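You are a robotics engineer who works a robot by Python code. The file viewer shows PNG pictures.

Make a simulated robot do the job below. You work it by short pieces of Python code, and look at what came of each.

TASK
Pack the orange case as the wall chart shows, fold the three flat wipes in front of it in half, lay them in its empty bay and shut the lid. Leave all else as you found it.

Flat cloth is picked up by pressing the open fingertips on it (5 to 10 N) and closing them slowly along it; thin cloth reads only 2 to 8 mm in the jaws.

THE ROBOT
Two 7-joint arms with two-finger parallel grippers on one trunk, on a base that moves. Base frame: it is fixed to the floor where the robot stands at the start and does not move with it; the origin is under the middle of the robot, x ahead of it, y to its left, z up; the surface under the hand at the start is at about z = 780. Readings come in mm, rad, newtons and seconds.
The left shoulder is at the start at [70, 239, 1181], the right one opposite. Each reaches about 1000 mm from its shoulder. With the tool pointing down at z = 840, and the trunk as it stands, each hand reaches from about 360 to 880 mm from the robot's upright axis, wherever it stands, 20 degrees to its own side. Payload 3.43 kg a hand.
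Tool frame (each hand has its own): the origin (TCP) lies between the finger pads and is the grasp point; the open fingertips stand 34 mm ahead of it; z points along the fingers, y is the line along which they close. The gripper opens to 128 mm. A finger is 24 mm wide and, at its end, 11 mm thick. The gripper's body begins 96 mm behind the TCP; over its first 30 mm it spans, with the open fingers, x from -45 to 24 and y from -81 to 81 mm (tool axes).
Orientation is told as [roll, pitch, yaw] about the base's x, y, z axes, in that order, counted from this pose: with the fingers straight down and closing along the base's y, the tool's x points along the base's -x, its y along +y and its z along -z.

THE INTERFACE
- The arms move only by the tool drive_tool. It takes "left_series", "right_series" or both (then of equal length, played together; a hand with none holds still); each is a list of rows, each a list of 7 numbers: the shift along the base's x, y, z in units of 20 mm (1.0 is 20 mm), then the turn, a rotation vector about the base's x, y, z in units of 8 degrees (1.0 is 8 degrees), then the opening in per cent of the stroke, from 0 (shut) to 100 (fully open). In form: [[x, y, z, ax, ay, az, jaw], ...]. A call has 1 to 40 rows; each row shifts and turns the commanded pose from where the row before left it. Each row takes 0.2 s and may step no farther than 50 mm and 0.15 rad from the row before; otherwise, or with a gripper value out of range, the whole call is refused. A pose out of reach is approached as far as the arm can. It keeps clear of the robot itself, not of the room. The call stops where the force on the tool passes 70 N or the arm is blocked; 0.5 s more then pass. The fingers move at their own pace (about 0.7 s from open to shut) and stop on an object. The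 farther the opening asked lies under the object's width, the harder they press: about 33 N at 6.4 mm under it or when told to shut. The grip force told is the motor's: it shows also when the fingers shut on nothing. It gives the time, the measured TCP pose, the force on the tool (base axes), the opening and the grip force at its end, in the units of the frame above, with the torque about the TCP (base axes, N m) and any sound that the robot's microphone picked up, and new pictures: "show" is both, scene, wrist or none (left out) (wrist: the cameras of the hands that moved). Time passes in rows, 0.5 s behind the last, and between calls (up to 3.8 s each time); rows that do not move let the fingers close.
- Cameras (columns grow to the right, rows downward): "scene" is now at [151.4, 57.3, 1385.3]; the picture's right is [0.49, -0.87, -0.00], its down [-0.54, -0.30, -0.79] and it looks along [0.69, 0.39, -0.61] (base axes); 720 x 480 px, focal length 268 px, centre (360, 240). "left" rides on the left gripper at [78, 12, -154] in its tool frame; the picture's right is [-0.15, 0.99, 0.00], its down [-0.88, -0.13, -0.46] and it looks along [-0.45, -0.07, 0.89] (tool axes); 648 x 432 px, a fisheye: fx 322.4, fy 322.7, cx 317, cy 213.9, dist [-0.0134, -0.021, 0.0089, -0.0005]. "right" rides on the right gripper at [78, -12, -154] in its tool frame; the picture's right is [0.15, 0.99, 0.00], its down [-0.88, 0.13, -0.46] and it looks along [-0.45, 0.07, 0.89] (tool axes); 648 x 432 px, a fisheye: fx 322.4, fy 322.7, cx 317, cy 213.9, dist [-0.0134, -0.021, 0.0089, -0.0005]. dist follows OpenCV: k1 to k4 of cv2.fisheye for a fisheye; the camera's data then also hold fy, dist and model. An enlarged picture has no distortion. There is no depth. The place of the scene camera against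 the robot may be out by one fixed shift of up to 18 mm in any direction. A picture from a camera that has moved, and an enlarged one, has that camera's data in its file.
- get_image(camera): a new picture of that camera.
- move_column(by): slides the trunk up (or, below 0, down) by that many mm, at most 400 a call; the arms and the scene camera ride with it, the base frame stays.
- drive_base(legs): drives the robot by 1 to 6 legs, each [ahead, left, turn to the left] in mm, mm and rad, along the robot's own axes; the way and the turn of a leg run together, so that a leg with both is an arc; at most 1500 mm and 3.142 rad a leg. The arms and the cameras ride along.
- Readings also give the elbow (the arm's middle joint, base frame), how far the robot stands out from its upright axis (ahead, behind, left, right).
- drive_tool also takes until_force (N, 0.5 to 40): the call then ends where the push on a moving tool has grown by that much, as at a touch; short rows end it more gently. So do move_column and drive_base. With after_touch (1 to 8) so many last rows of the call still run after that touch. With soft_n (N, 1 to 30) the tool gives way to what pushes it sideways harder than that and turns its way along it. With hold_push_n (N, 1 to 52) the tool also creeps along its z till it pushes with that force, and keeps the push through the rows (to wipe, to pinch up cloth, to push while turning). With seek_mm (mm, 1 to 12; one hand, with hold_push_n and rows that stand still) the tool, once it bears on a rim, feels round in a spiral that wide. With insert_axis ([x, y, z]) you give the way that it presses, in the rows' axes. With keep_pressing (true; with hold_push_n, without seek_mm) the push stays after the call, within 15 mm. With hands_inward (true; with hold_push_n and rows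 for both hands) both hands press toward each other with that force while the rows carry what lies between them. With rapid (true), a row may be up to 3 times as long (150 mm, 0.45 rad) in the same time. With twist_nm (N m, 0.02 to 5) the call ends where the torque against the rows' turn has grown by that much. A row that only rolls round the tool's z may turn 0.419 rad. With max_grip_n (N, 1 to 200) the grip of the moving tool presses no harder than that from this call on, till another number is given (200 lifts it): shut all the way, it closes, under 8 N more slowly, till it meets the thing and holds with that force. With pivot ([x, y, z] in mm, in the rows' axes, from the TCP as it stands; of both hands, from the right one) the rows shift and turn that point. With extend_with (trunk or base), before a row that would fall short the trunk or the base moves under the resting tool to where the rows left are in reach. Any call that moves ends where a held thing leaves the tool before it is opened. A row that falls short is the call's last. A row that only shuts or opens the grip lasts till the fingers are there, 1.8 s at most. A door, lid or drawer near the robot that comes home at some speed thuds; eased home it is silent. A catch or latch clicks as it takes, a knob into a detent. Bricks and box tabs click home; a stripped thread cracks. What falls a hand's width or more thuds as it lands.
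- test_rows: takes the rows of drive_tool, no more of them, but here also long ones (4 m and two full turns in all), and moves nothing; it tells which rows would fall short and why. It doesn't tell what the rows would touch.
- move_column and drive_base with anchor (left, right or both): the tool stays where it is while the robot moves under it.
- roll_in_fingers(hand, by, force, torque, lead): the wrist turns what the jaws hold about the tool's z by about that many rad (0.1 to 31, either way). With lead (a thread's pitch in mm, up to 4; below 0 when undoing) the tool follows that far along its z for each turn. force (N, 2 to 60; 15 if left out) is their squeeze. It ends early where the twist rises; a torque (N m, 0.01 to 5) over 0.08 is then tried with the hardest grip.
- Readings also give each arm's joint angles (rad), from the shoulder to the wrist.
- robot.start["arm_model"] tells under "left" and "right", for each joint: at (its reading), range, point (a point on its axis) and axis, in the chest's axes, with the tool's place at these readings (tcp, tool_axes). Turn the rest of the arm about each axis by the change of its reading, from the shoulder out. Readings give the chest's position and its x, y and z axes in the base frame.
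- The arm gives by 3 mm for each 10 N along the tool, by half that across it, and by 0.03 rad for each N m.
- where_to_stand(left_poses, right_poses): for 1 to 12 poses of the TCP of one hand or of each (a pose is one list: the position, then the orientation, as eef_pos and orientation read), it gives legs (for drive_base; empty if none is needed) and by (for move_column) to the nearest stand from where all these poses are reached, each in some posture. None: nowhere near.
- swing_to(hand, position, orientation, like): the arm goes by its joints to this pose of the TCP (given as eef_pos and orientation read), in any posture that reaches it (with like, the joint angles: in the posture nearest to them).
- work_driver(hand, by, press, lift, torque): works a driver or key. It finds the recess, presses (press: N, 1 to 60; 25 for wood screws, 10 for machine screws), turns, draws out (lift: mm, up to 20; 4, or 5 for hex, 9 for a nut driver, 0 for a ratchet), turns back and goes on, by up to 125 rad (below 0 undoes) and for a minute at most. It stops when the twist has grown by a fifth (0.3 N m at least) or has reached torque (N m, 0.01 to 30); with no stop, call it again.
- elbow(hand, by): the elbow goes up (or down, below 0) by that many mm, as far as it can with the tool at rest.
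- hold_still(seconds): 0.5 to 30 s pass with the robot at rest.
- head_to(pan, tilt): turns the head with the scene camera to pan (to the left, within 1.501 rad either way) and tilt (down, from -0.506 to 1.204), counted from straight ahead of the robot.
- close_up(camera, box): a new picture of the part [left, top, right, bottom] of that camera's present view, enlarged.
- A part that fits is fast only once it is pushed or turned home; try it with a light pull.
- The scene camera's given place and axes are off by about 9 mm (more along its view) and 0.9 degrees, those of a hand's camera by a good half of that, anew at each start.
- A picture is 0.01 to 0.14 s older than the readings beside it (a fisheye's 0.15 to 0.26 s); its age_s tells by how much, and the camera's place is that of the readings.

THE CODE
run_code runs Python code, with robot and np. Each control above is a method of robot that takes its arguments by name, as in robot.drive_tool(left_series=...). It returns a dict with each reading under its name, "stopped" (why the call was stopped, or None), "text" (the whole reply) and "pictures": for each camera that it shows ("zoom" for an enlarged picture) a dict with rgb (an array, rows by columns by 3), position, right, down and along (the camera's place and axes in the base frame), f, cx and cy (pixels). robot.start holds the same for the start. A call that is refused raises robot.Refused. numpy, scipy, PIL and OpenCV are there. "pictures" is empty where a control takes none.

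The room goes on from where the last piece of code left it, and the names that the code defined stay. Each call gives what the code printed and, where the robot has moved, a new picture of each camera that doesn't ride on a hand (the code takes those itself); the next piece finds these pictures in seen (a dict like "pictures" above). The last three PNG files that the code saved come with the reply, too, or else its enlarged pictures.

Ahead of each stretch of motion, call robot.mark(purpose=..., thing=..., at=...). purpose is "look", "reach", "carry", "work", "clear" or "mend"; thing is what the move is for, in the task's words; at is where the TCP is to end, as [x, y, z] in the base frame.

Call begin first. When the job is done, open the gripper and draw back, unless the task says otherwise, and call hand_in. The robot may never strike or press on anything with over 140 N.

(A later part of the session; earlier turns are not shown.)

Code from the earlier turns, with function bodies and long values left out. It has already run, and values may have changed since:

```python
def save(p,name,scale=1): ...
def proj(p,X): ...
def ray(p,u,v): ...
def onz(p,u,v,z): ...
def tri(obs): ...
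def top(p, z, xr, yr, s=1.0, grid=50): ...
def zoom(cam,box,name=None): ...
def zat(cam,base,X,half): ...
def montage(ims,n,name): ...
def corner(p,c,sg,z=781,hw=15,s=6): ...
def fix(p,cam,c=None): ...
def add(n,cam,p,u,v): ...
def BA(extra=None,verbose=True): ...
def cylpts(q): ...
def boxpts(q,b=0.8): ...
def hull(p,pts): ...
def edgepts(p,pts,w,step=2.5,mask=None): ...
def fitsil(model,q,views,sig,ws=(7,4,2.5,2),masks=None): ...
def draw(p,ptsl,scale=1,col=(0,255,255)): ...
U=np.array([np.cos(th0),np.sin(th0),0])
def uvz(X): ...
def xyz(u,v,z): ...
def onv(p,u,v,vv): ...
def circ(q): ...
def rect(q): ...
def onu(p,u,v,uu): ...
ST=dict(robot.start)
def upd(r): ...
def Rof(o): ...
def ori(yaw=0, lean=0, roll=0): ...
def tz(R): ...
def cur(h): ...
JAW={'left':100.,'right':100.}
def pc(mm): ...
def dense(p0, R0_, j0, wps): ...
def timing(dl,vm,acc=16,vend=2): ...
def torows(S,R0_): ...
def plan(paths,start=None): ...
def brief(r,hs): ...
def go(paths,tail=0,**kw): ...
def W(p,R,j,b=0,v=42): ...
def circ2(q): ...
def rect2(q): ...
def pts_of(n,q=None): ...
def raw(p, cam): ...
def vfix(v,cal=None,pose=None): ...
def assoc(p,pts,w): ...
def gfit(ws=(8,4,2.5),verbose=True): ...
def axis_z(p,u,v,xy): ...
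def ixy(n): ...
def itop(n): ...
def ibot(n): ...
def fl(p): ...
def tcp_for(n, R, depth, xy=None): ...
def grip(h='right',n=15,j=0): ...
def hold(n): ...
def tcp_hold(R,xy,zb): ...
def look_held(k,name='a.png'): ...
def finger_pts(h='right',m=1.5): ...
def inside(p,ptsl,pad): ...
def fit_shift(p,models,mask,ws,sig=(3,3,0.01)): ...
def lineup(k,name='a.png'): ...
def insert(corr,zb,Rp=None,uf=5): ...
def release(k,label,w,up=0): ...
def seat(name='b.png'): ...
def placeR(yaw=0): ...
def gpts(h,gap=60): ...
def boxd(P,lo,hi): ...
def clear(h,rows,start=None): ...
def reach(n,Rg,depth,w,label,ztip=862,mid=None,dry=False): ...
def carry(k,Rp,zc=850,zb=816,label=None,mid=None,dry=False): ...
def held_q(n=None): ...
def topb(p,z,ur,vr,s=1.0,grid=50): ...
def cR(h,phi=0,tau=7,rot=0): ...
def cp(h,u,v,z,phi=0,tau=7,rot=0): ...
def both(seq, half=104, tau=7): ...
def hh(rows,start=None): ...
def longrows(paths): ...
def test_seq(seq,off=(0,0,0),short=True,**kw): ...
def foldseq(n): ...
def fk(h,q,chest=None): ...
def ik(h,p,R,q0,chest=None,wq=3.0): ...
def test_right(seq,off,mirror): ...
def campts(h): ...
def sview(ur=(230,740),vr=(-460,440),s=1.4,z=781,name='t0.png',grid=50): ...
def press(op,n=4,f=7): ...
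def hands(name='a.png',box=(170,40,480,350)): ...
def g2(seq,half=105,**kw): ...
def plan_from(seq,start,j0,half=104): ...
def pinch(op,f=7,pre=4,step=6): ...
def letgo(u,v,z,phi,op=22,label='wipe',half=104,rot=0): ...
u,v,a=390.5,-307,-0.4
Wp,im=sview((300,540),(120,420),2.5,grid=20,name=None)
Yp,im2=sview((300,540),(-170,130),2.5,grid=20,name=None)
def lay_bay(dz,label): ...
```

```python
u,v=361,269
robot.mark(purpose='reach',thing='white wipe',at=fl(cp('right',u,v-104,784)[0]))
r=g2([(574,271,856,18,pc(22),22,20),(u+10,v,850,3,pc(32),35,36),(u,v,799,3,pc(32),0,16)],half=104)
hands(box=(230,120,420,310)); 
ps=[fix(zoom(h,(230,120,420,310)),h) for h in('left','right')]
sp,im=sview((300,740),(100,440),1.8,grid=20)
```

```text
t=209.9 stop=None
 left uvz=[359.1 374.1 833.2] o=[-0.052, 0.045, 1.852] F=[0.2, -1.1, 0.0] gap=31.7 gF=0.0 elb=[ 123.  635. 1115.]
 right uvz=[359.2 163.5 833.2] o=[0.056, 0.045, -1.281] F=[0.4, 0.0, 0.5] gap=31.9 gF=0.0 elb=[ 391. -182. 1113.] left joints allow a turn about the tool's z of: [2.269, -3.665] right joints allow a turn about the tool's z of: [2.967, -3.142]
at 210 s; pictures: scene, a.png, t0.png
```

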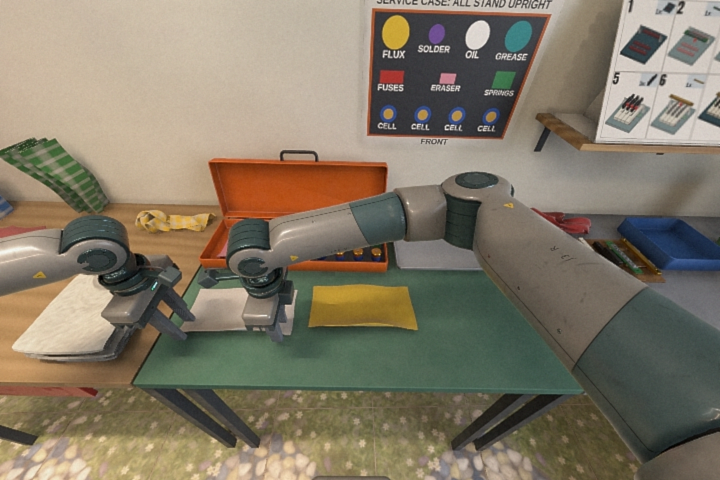

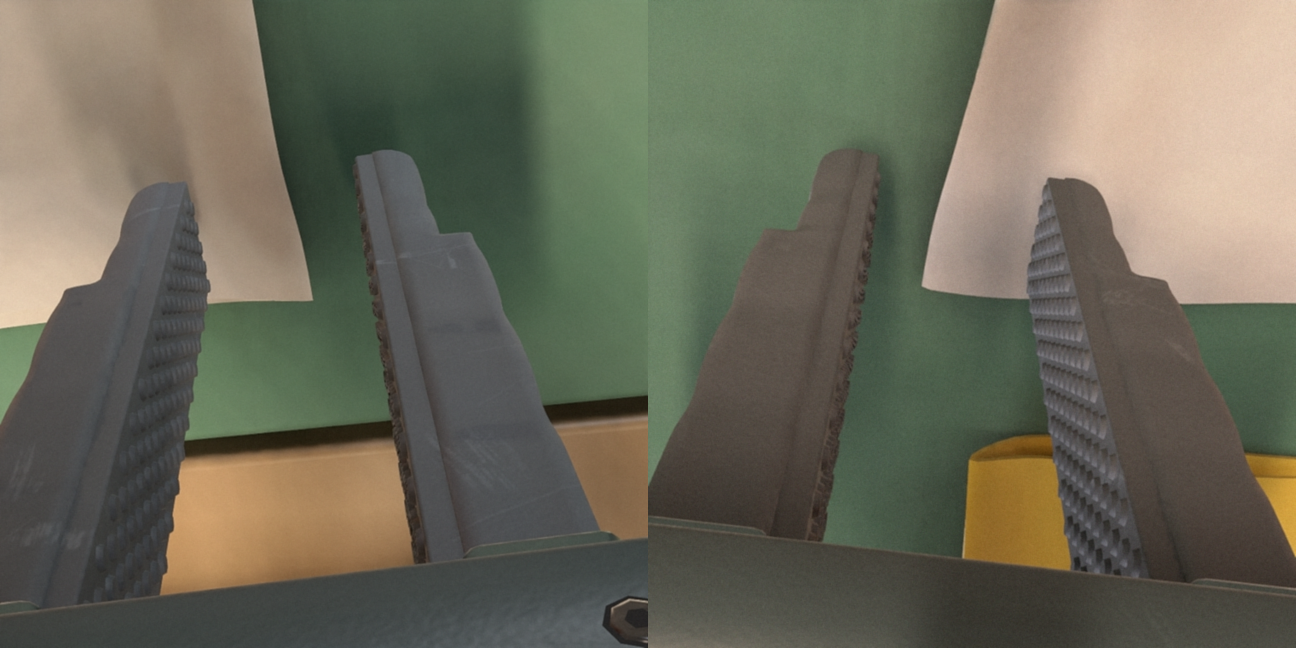

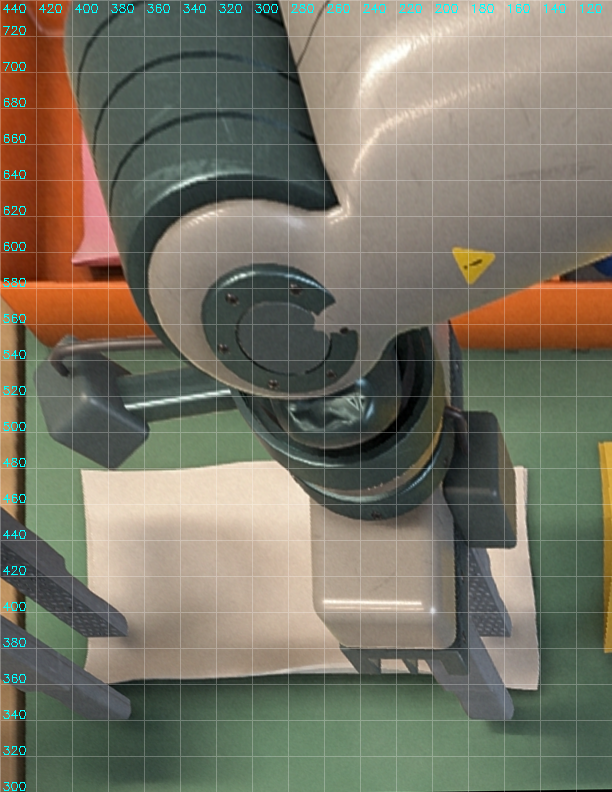

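```python
for p,uv,c in ((ps[0],(313,300),(360.5,394)),(ps[1],(275,288),(357.3,141.3))):
    X,e=tri([(p,*uv),(sp,*proj(sp,xyz(*c,781)))]); print(uvz(X).round(1),np.round(e,1))
def pinch_edge(op,f=6,pre=5,step=5.0):
    for attempt in range(3):
        ops=[op]*pre+list(np.arange(op-step,6,-step))+[0,0]; rows=[]; last=op
        for o in ops:
            d=(last-max(o,4))/2; last=max(o,4); rows.append([*map(float,d*U/20),0,0,0,pc(o)])
        r=upd(robot.drive_tool(left_series=rows,right_series=rows,hold_push_n=f)); brief(r,['left','right'])
        op=max(ST['left_finger_gap'],ST['right_finger_gap']); pre=2
        if r['stopped'] is None or 'left the tool' not in r['stopped'] or op<7: break
    JAW['left']=JAW['right']=0; return r
robot.mark(purpose='reach',thing='white wipe',at=fl(cp('right',u+14,v-104,784)[0]))
r=pinch_edge(32,pre=8)
hands(box=(230,120,420,310)); sp,im=sview((300,540),(100,440),2,grid=20)
```

```text
[361.1 395.6 779.5] [0.5 0.5]
[357.4 141.6 780.2] [0.3 0.3]
t=213.2 stop=None
 left uvz=[372.  373.  816.5] o=[-0.051, 0.044, 1.854] F=[-3.9, -2.3, 5.9] gap=2.4 gF=33.0 elb=[ 133.  630. 1105.]
 right uvz=[372.4 165.2 817.1] o=[0.051, 0.044, -1.283] F=[-2.9, 0.4, 4.0] gap=2.4 gF=33.2 elb=[ 389. -180. 1104.] left joints allow a turn about the tool's z of: [2.269, -3.665] right joints allow a turn about the tool's z of: [3.142, -3.142]
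at 213 s; pictures: scene, a.png, t0.png
```

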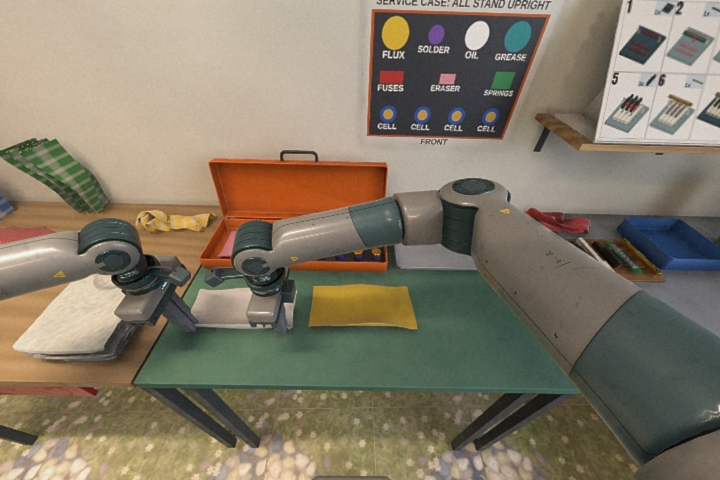

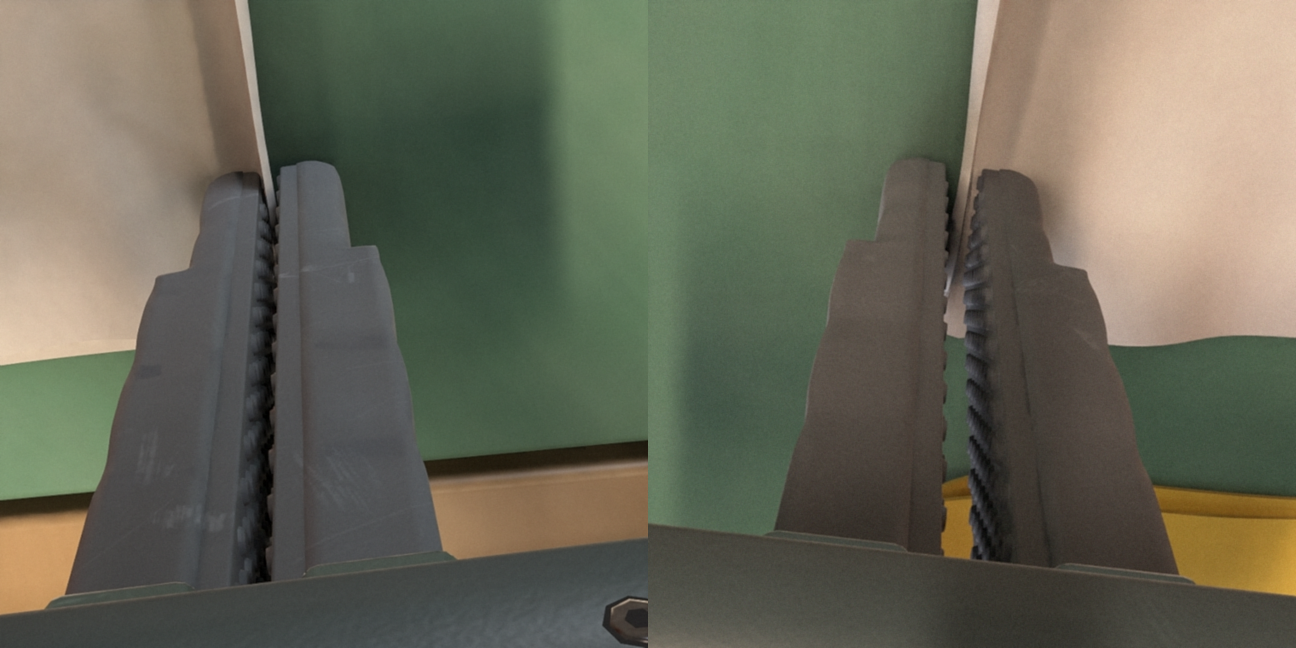

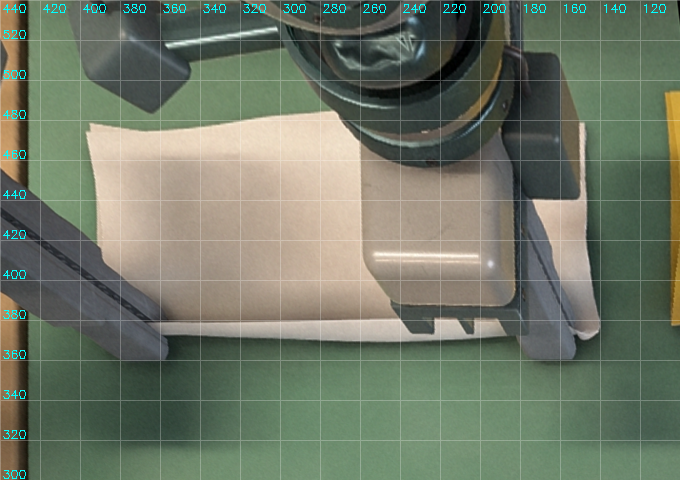

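```python
robot.mark(purpose='carry',thing='white wipe',at=fl(cp('right',596,166,798,22)[0]))
r=g2([(400,269,870,4,0,40,22),(455,270,955,10,0,50,28),(690,271,955,22,0,40,26),(697,271,908,22,0,0,12)],half=103)
zoom('scene',[170,150,410,310],'b.png'); hands()
```

```text
t=217.7 stop=None
 left uvz=[686.2 375.2 937.4] o=[-0.389, 0.045, 1.84] F=[-0.2, -3.8, 1.8] gap=2.4 gF=32.9 elb=[ 286.  525. 1121.]
 right uvz=[686.4 166.4 938.6] o=[0.384, 0.038, -1.265] F=[0.3, 1.1, 0.0] gap=2.4 gF=33.0 elb=[ 379. -108. 1177.] left joints allow a turn about the tool's z of: [1.92, -4.189] right joints allow a turn about the tool's z of: [3.665, -2.443]
at 218 s; pictures: scene, b.png, a.png
```

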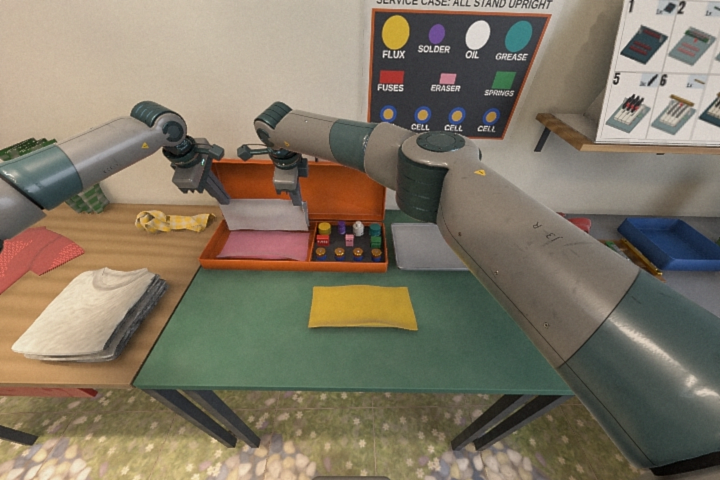

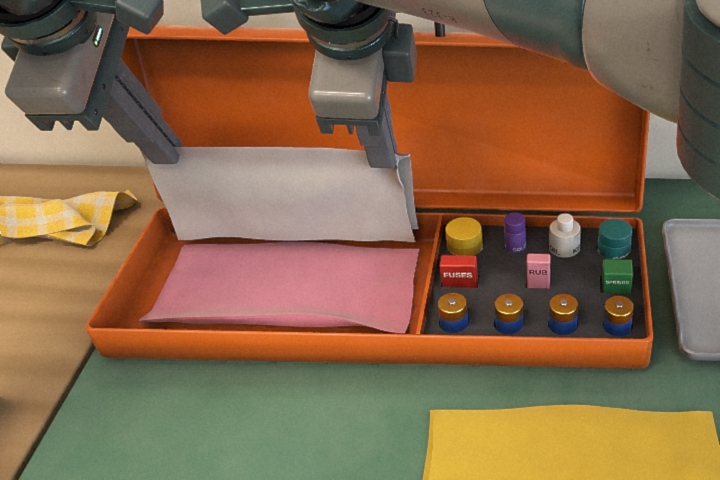

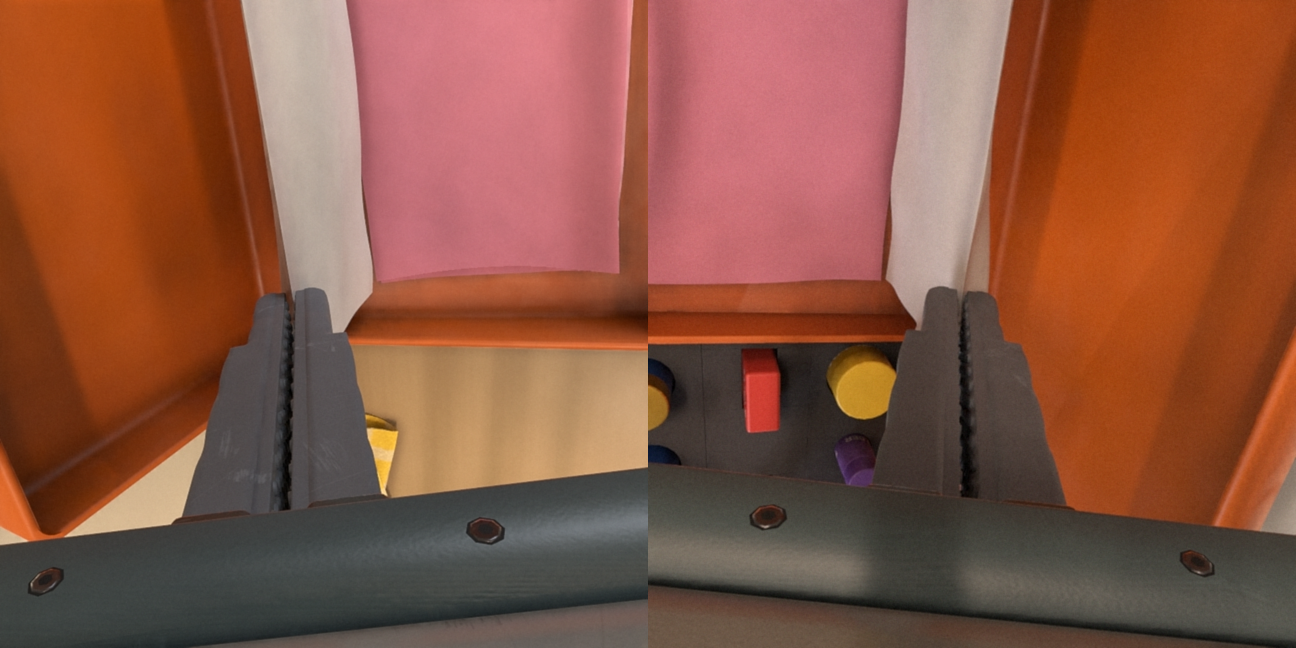

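```python
def lay_bay(dz,label):
    r=g2([(688,271,888+dz,22,0,12,12),(607,271,806+dz,22,0,15,20),(595,271,795+dz,22,0,0,10)],half=102.5)
    if not r or r['stopped']: return None
    phi=22; z=795+dz
    seq=[(595,271,z+4,phi,pc(18),0,3),(586,271,z+30,phi,pc(18),0,12)]
    robot.mark(purpose='clear',thing=label,at=fl(cp('right',586,168,z+30,phi)[0]))
    return g2(seq,half=102.5)
r=lay_bay(5,'white wipe')
zoom('scene',[170,170,410,330],'b.png'); hands()
```

```text
t=220.2 stop=None
 left uvz=[582.1 375.1 830.8] o=[-0.387, 0.038, 1.84] F=[0.6, -3.4, 1.4] gap=2.4 gF=33.4 elb=[ 214.  579. 1081.]
 right uvz=[581.6 166.8 831. ] o=[0.387, 0.038, -1.274] F=[0.6, 1.1, 0.8] gap=2.4 gF=33.1 elb=[ 389. -160. 1125.] left joints allow a turn about the tool's z of: [2.269, -4.538] right joints allow a turn about the tool's z of: [3.665, -2.967]
t=221.7 stop=None
 left uvz=[573.8 375.6 861.7] o=[-0.386, 0.04, 1.84] F=[-1.2, -2.1, 0.4] gap=18.5 gF=0.0 elb=[ 210.  586. 1094.]
 right uvz=[573.1 166.6 861.7] o=[0.384, 0.042, -1.265] F=[0.9, -0.4, 0.5] gap=18.2 gF=0.0 elb=[ 392. -168. 1144.] left joints allow a turn about the tool's z of: [2.269, -4.538] right joints allow a turn about the tool's z of: [3.665, -2.967]
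at 222 s; pictures: scene, b.png, a.png
```

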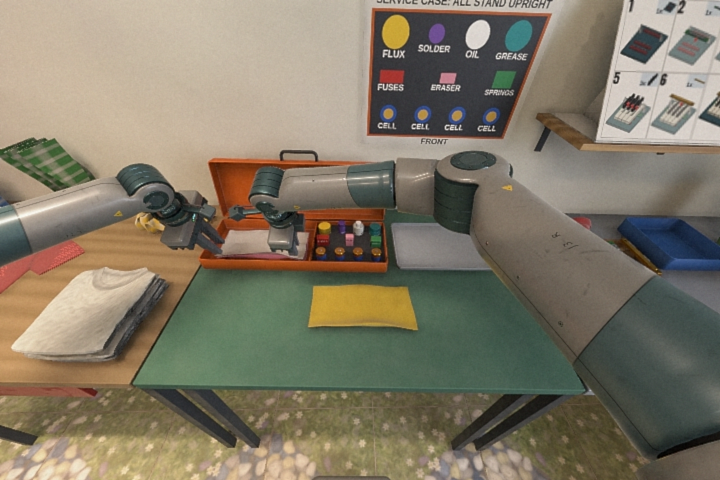

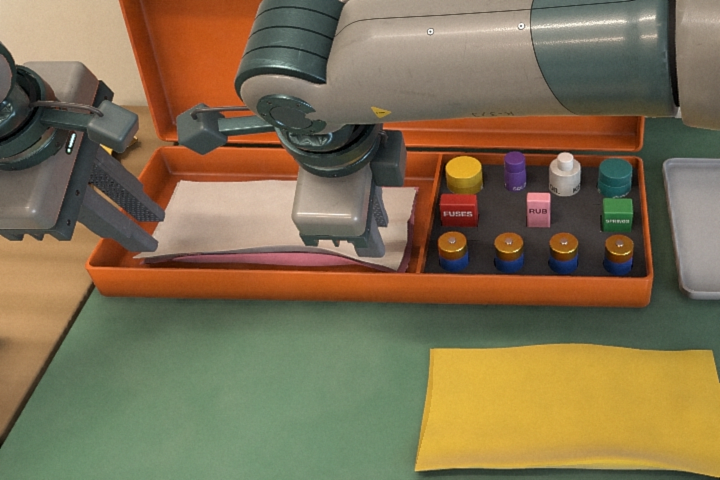

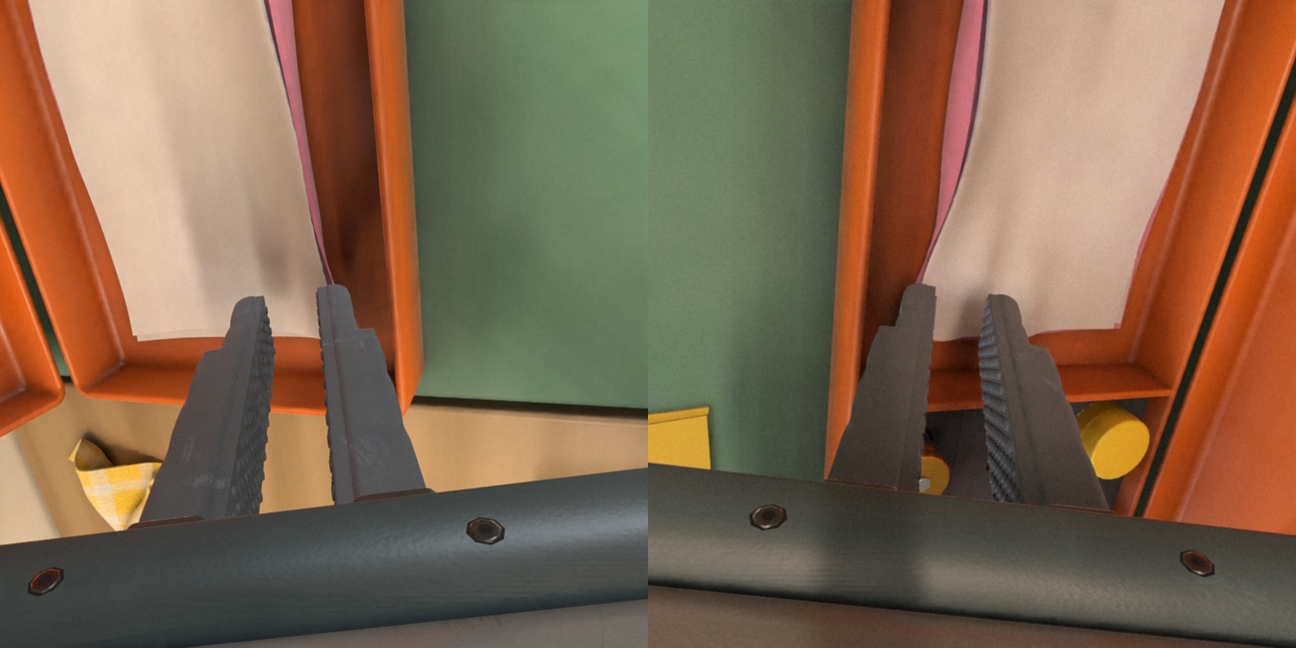

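```python
u,v,a=379.5,-20.5,-0.6
robot.mark(purpose='reach',thing='yellow wipe',at=fl(cp('right',u+14,v-104,784)[0]))
r=g2([(572,268,862,18,pc(22),22,20),(u+10,v+5,850,3,pc(33),35,40,a),(u,v,794,3,pc(33),0,16,a)],half=104)
hands(box=(230,120,420,310)); sp,im=sview((300,740),(-170,440),1.6,grid=20)
```

```text
t=226.0 stop=None
 left uvz=[379.1  84.1 828.1] o=[-0.052, 0.044, 1.838] F=[-0.2, -0.3, 0.0] gap=32.9 gF=0.1 elb=[ 327.  430. 1034.]
 right uvz=[ 377.2 -126.3  828.3] o=[0.056, 0.045, -1.297] F=[0.5, 0.3, -0.2] gap=32.6 gF=0.0 elb=[ 330. -468. 1125.] left joints allow a turn about the tool's z of: [3.142, -3.142] right joints allow a turn about the tool's z of: [3.142, -3.142]
at 226 s; pictures: scene, a.png, t0.png
```

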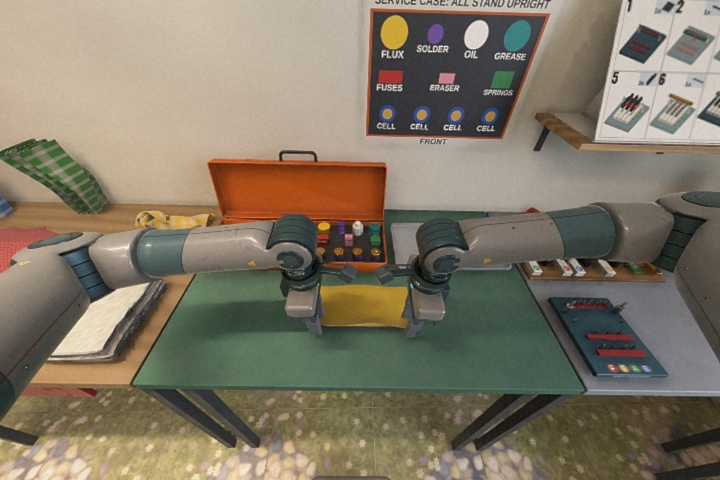

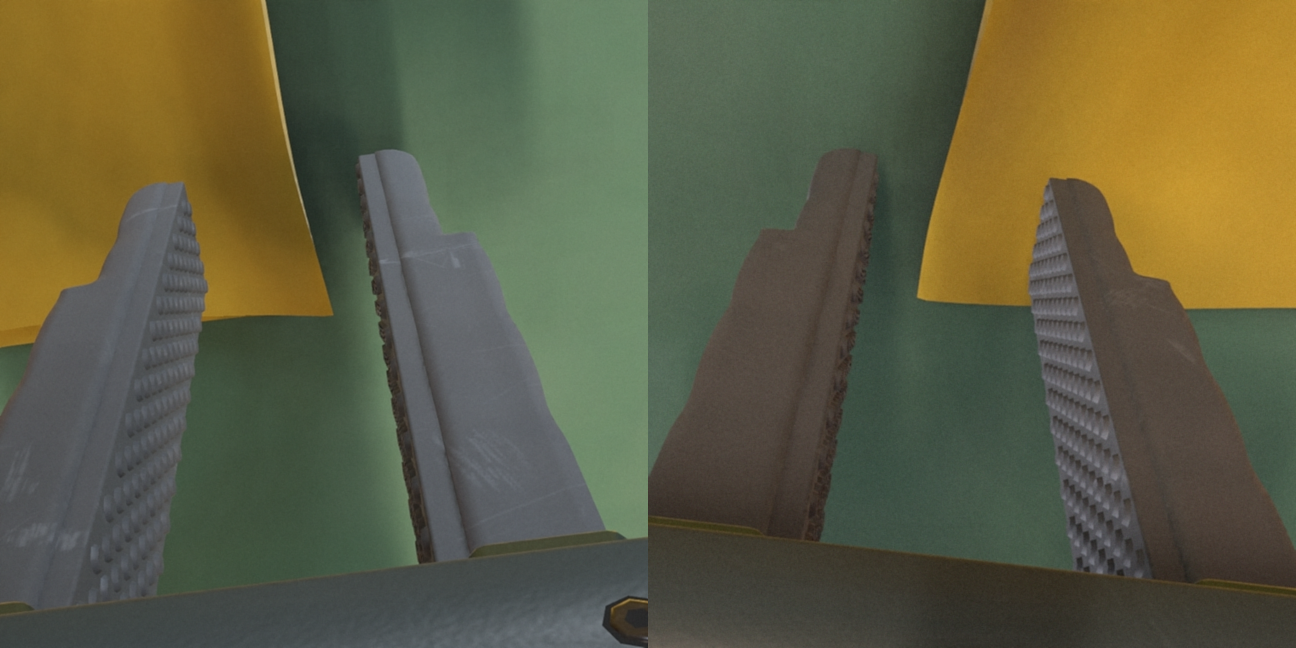

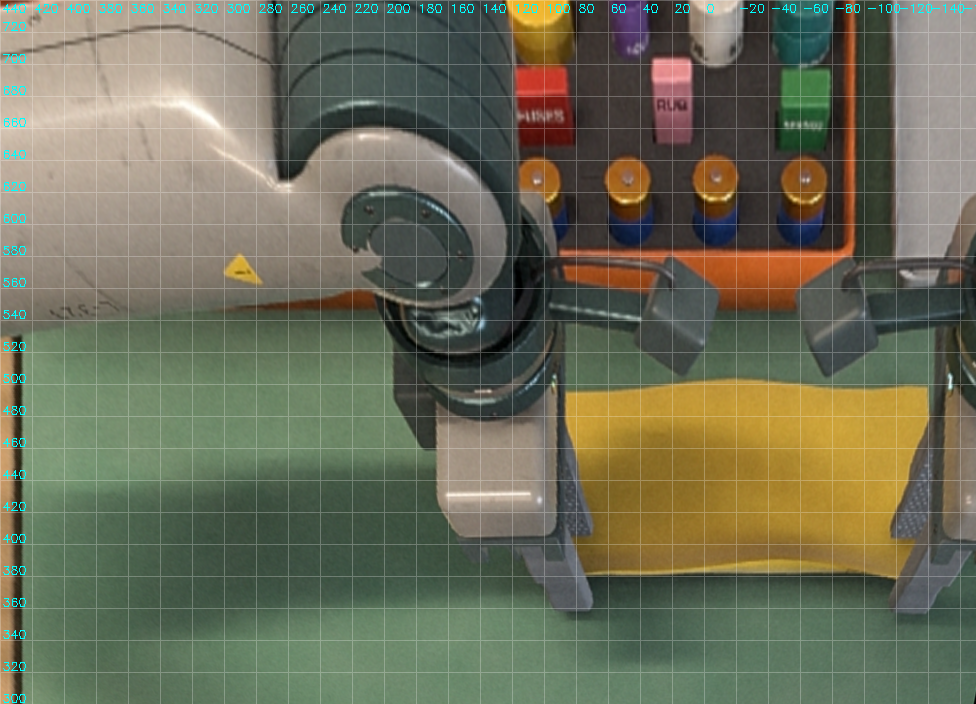

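```python
r=pinch_edge(33,pre=7)
hands(box=(230,120,420,310)); sp,im=sview((300,540),(-170,130),2.2,grid=20)
```

```text
t=229.1 stop=None
 left uvz=[393.   83.  816.5] o=[-0.047, 0.044, 1.84] F=[-4.0, -3.7, 6.0] gap=7.4 gF=6.1 elb=[ 327.  426. 1030.]
 right uvz=[ 389.8 -124.1  817.7] o=[0.047, 0.049, -1.295] F=[-4.4, 1.5, 6.5] gap=2.4 gF=9.9 elb=[ 331. -465. 1118.] left joints allow a turn about the tool's z of: [2.967, -3.316] right joints allow a turn about the tool's z of: [3.142, -3.142]
at 229 s; pictures: scene, a.png, t0.png
```

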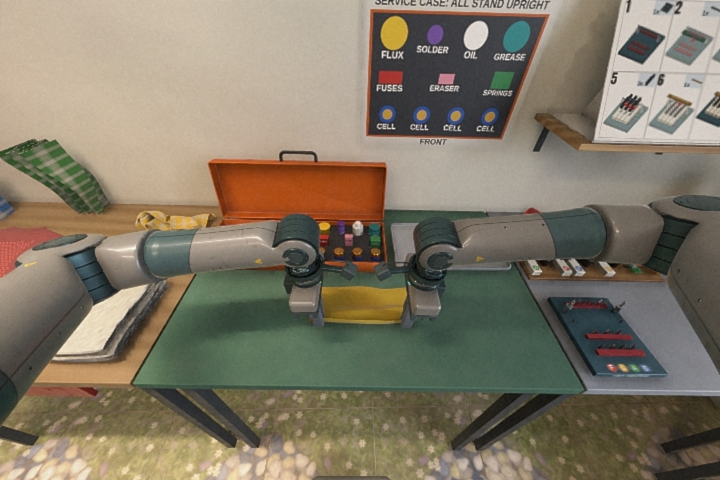

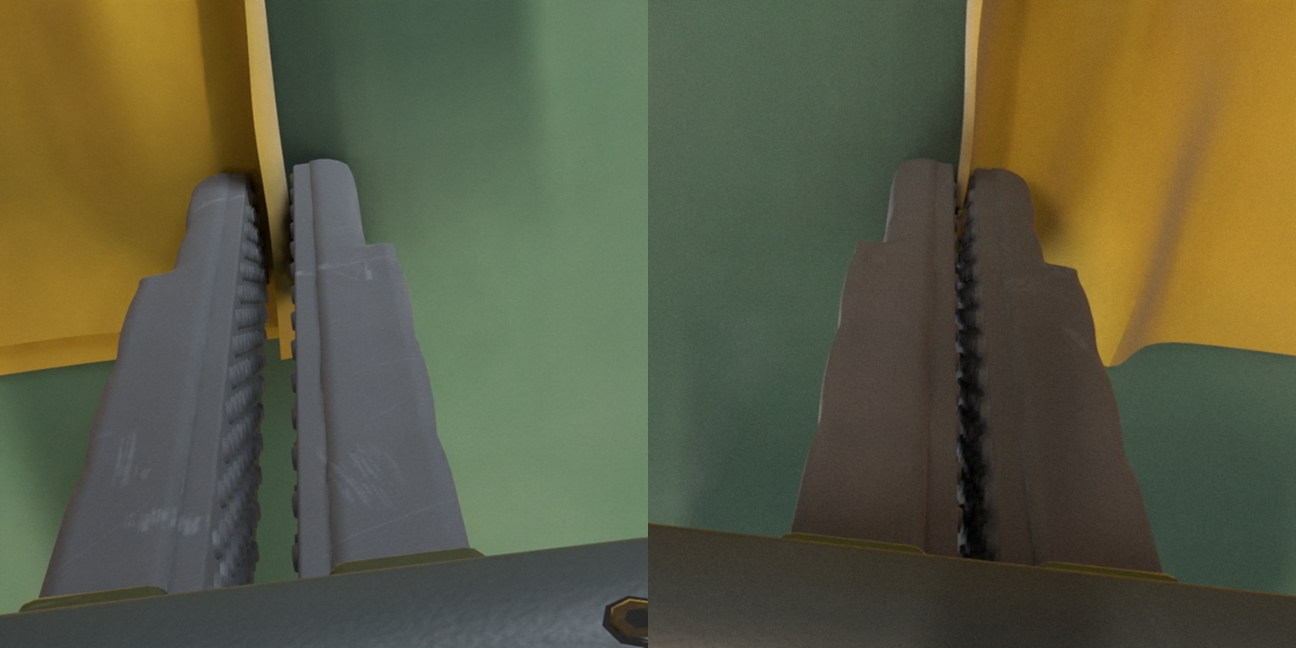

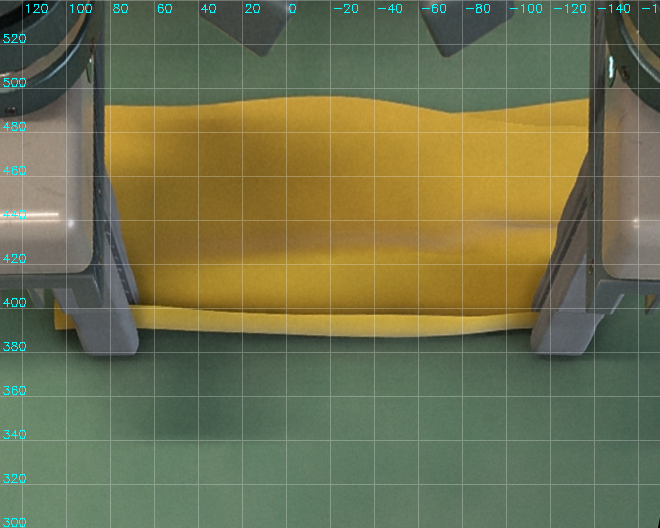

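```python
r=upd(robot.drive_tool(left_series=[[0,0,0,0,0,0,0]],right_series=[[0,0,0,0,0,0,0]])); brief(r,['left','right'])
if 1.2<ST['left_finger_gap']<7 and 1.2<ST['right_finger_gap']<7:
    robot.mark(purpose='carry',thing='yellow wipe',at=fl(cp('right',596,166,803,22)[0]))
    r=g2([(415,v,850,3,0,30,20),(430,v+20,935,5,0,35,24),(470,262,960,10,0,60,34),(690,271,960,22,0,40,26),(697,271,912,22,0,0,12)],half=102.5)
zoom('scene',[170,150,410,310],'b.png'); hands()
```

```text
t=229.4 stop=None
 left uvz=[392.9  83.1 816.5] o=[-0.047, 0.042, 1.84] F=[-3.9, -3.0, 6.8] gap=7.4 gF=5.5 elb=[ 327.  426. 1030.]
 right uvz=[ 390.4 -124.2  817.8] o=[0.049, 0.049, -1.295] F=[-4.0, 1.1, 5.5] gap=2.4 gF=9.9 elb=[ 331. -465. 1118.] left joints allow a turn about the tool's z of: [2.967, -3.316] right joints allow a turn about the tool's z of: [3.142, -3.142]
at 229 s; pictures: scene, b.png, a.png
```

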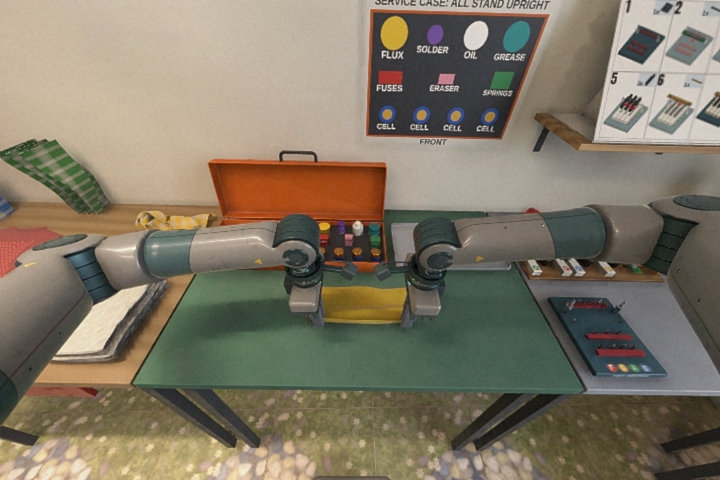

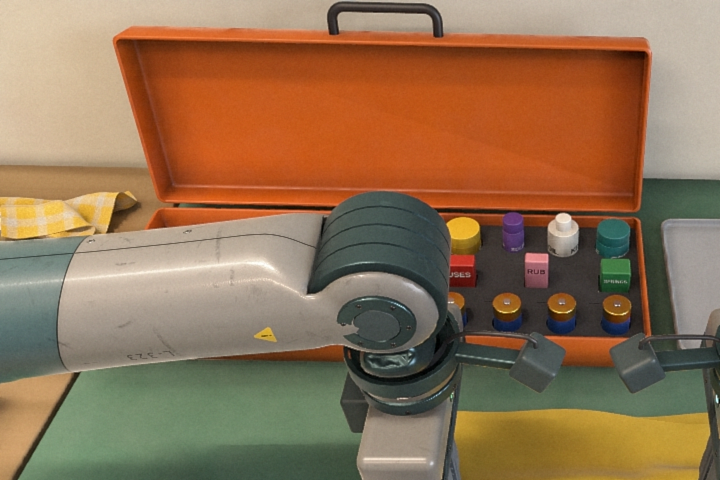

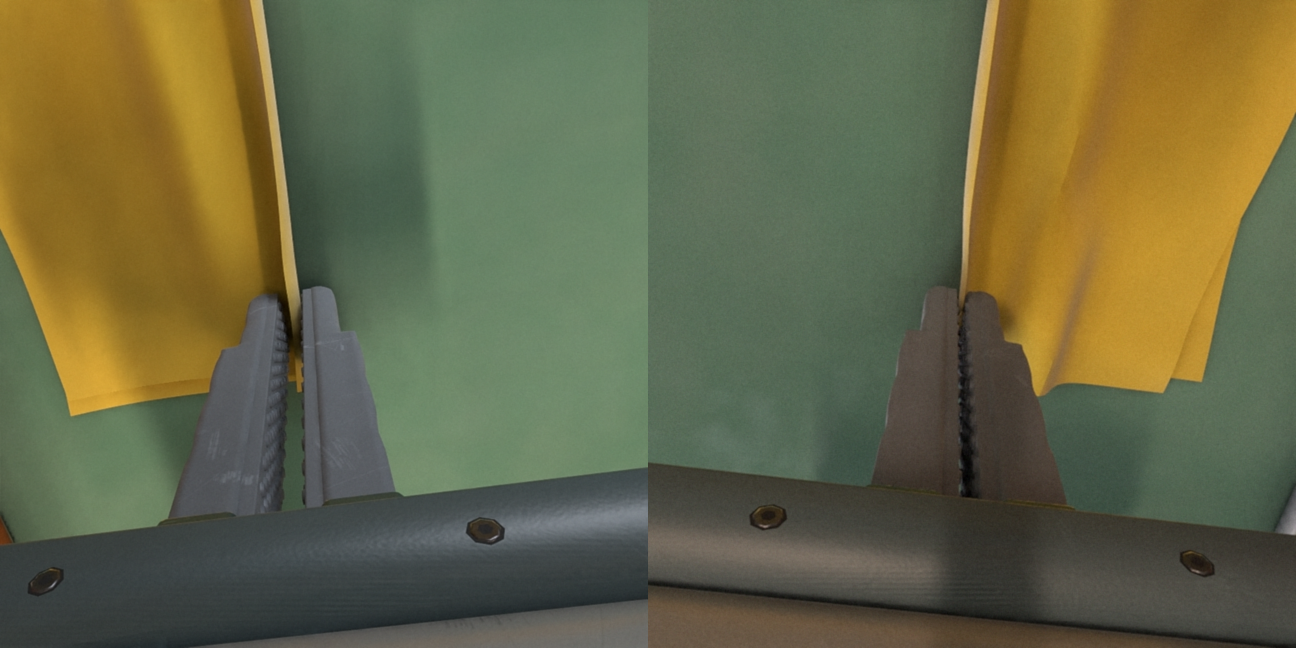

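```python
rows=[[0,0,0,0,0,0,0]]*3
r=upd(robot.drive_tool(left_series=rows,right_series=rows,max_grip_n=25)); brief(r,['left','right'])
hands(box=(230,120,420,310))
```

```text
t=230.1 stop=None
 left uvz=[393.2  83.  816.5] o=[-0.044, 0.044, 1.84] F=[-2.5, -3.3, 5.1] gap=2.4 gF=32.9 elb=[ 327.  426. 1030.]
 right uvz=[ 390.4 -123.9  817.8] o=[0.052, 0.044, -1.293] F=[-3.3, 1.1, 5.4] gap=2.2 gF=33.2 elb=[ 332. -464. 1118.] left joints allow a turn about the tool's z of: [2.967, -3.316] right joints allow a turn about the tool's z of: [3.142, -3.142]
at 230 s; pictures: scene, a.png
```

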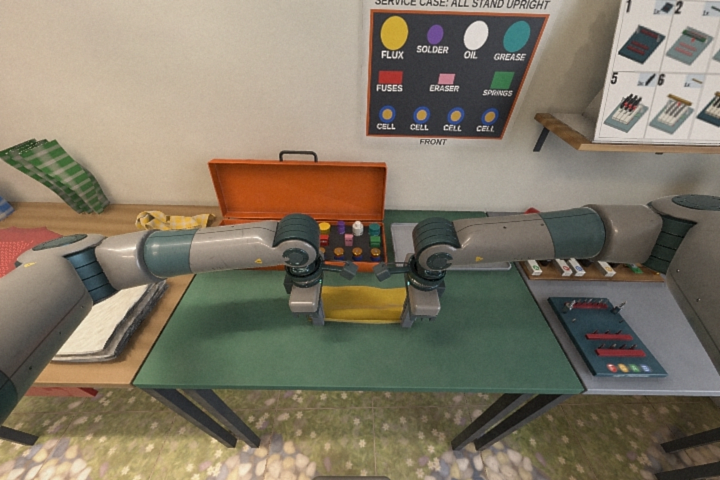

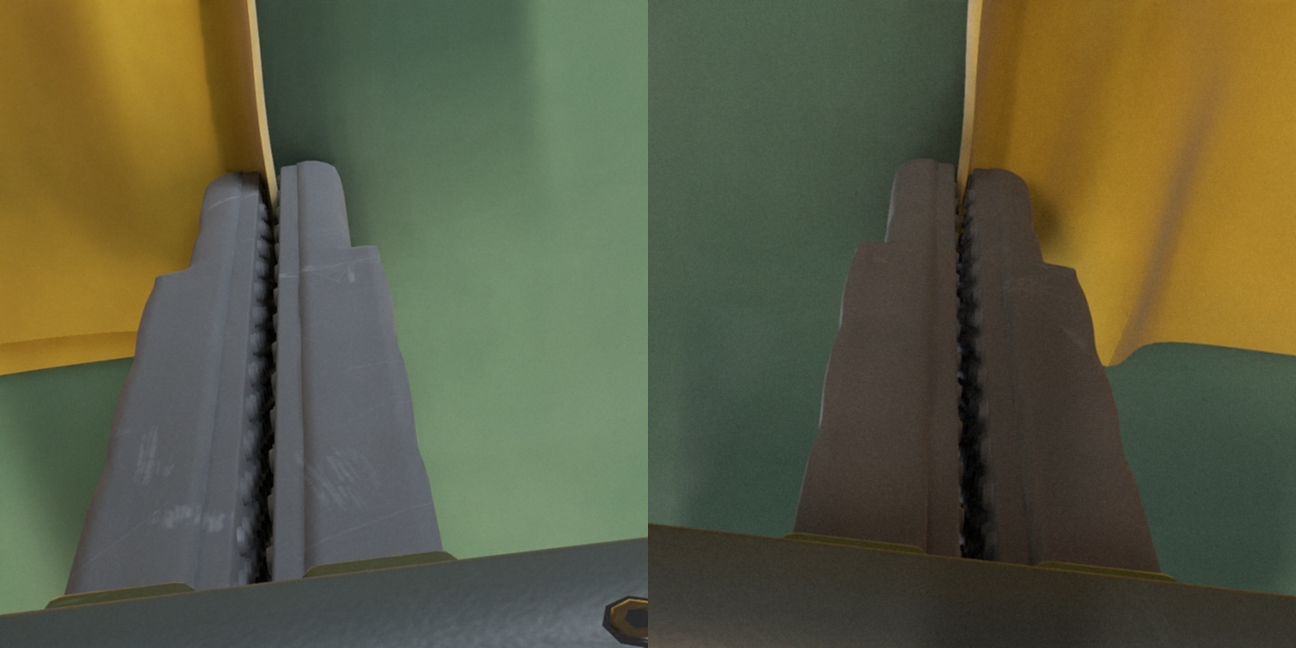

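```python
robot.mark(purpose='carry',thing='yellow wipe',at=fl(cp('right',596,166,803,22)[0]))
r=g2([(415,v,850,3,0,30,20),(430,v+20,935,5,0,35,24),(470,262,960,10,0,60,34),(690,271,960,22,0,40,26),(696,271,912,22,0,0,12)],half=102.5)
zoom('scene',[170,150,410,310],'b.png'); hands()
```

```text
t=235.9 stop=None
 left uvz=[684.3 376.7 940.4] o=[-0.384, 0.042, 1.834] F=[0.7, -4.4, 1.5] gap=2.4 gF=33.0 elb=[ 285.  526. 1125.]
 right uvz=[685.5 168.2 941.7] o=[0.384, 0.047, -1.271] F=[0.1, 1.7, 0.4] gap=2.2 gF=32.7 elb=[ 379. -109. 1181.] left joints allow a turn about the tool's z of: [1.92, -4.189] right joints allow a turn about the tool's z of: [3.665, -2.443]
at 236 s; pictures: scene, b.png, a.png
```

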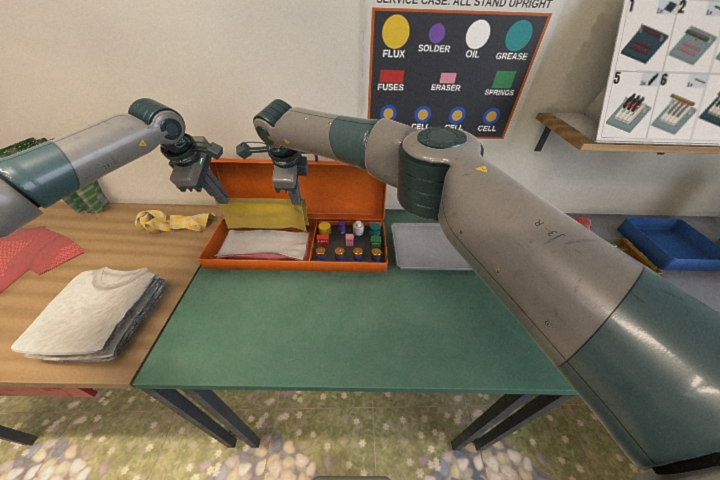

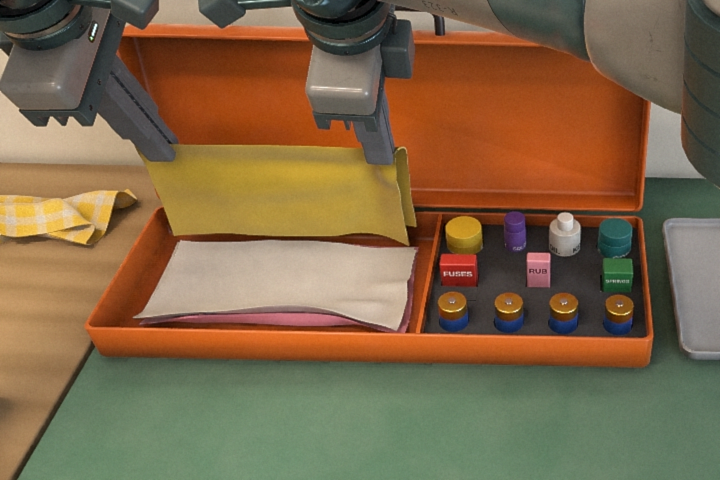

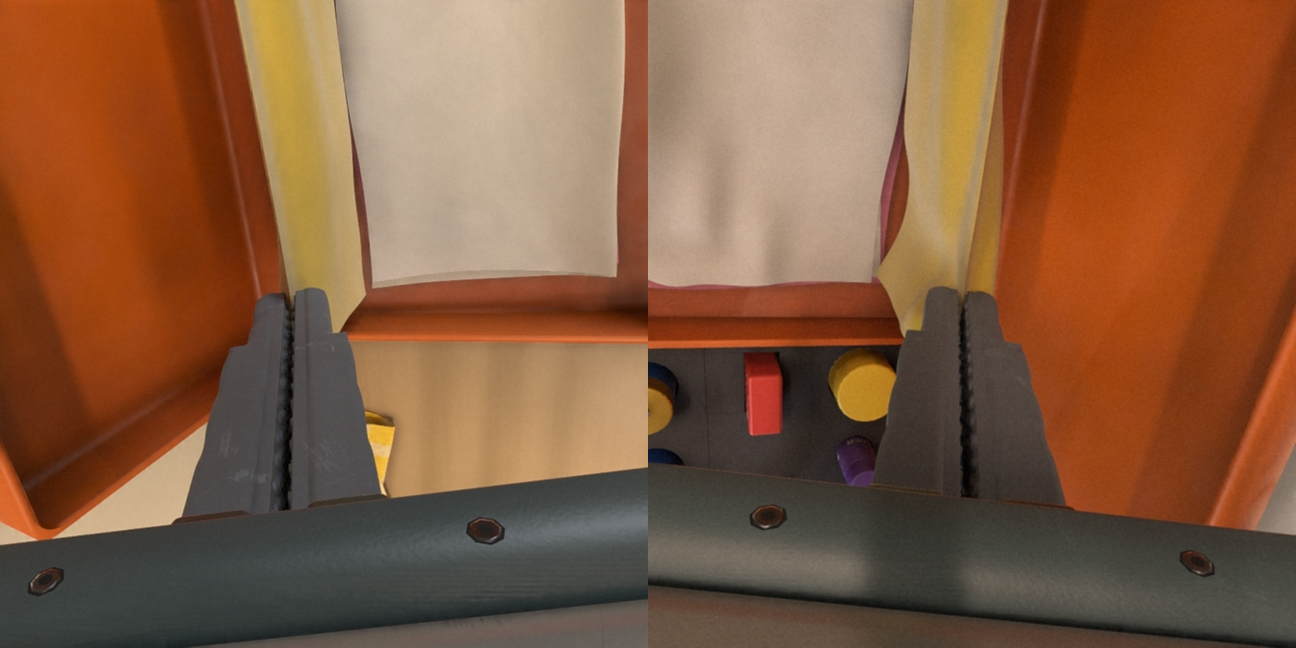

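```python
r=g2([(686,271,897,22,0,10,10),(666,271,882,22,0,12,14),(606,271,815,22,0,15,20),(594,271,803,22,0,0,10)],half=102)
if r and not r['stopped']:
    seq=[(594,271,807,22,pc(18),0,3),(585,271,835,22,pc(18),0,12)]
    robot.mark(purpose='clear',thing='yellow wipe',at=fl(cp('right',585,168,835,22)[0]))
    r=g2(seq,half=102)
zoom('scene',[170,170,410,330],'b.png'); hands()
```

```text
t=238.8 stop=None
 left uvz=[581.  374.7 834.9] o=[-0.384, 0.042, 1.845] F=[0.5, -4.6, 1.0] gap=2.4 gF=32.9 elb=[ 214.  579. 1080.]
 right uvz=[581.3 166.5 833.7] o=[0.384, 0.04, -1.269] F=[-0.1, 1.8, 0.6] gap=2.2 gF=32.5 elb=[ 390. -161. 1133.] left joints allow a turn about the tool's z of: [2.269, -4.538] right joints allow a turn about the tool's z of: [3.665, -2.967]
t=241.2 stop=None
 left uvz=[572.1 373.2 866.5] o=[-0.391, 0.042, 1.836] F=[-0.7, -2.0, 0.7] gap=18.5 gF=0.1 elb=[ 208.  586. 1092.]
 right uvz=[572.  165.4 866.5] o=[0.391, 0.04, -1.278] F=[0.7, -0.8, 0.6] gap=18.2 gF=0.0 elb=[ 393. -167. 1154.] left joints allow a turn about the tool's z of: [2.269, -4.538] right joints allow a turn about the tool's z of: [3.665, -2.967]
at 241 s; pictures: scene, b.png, a.png
```

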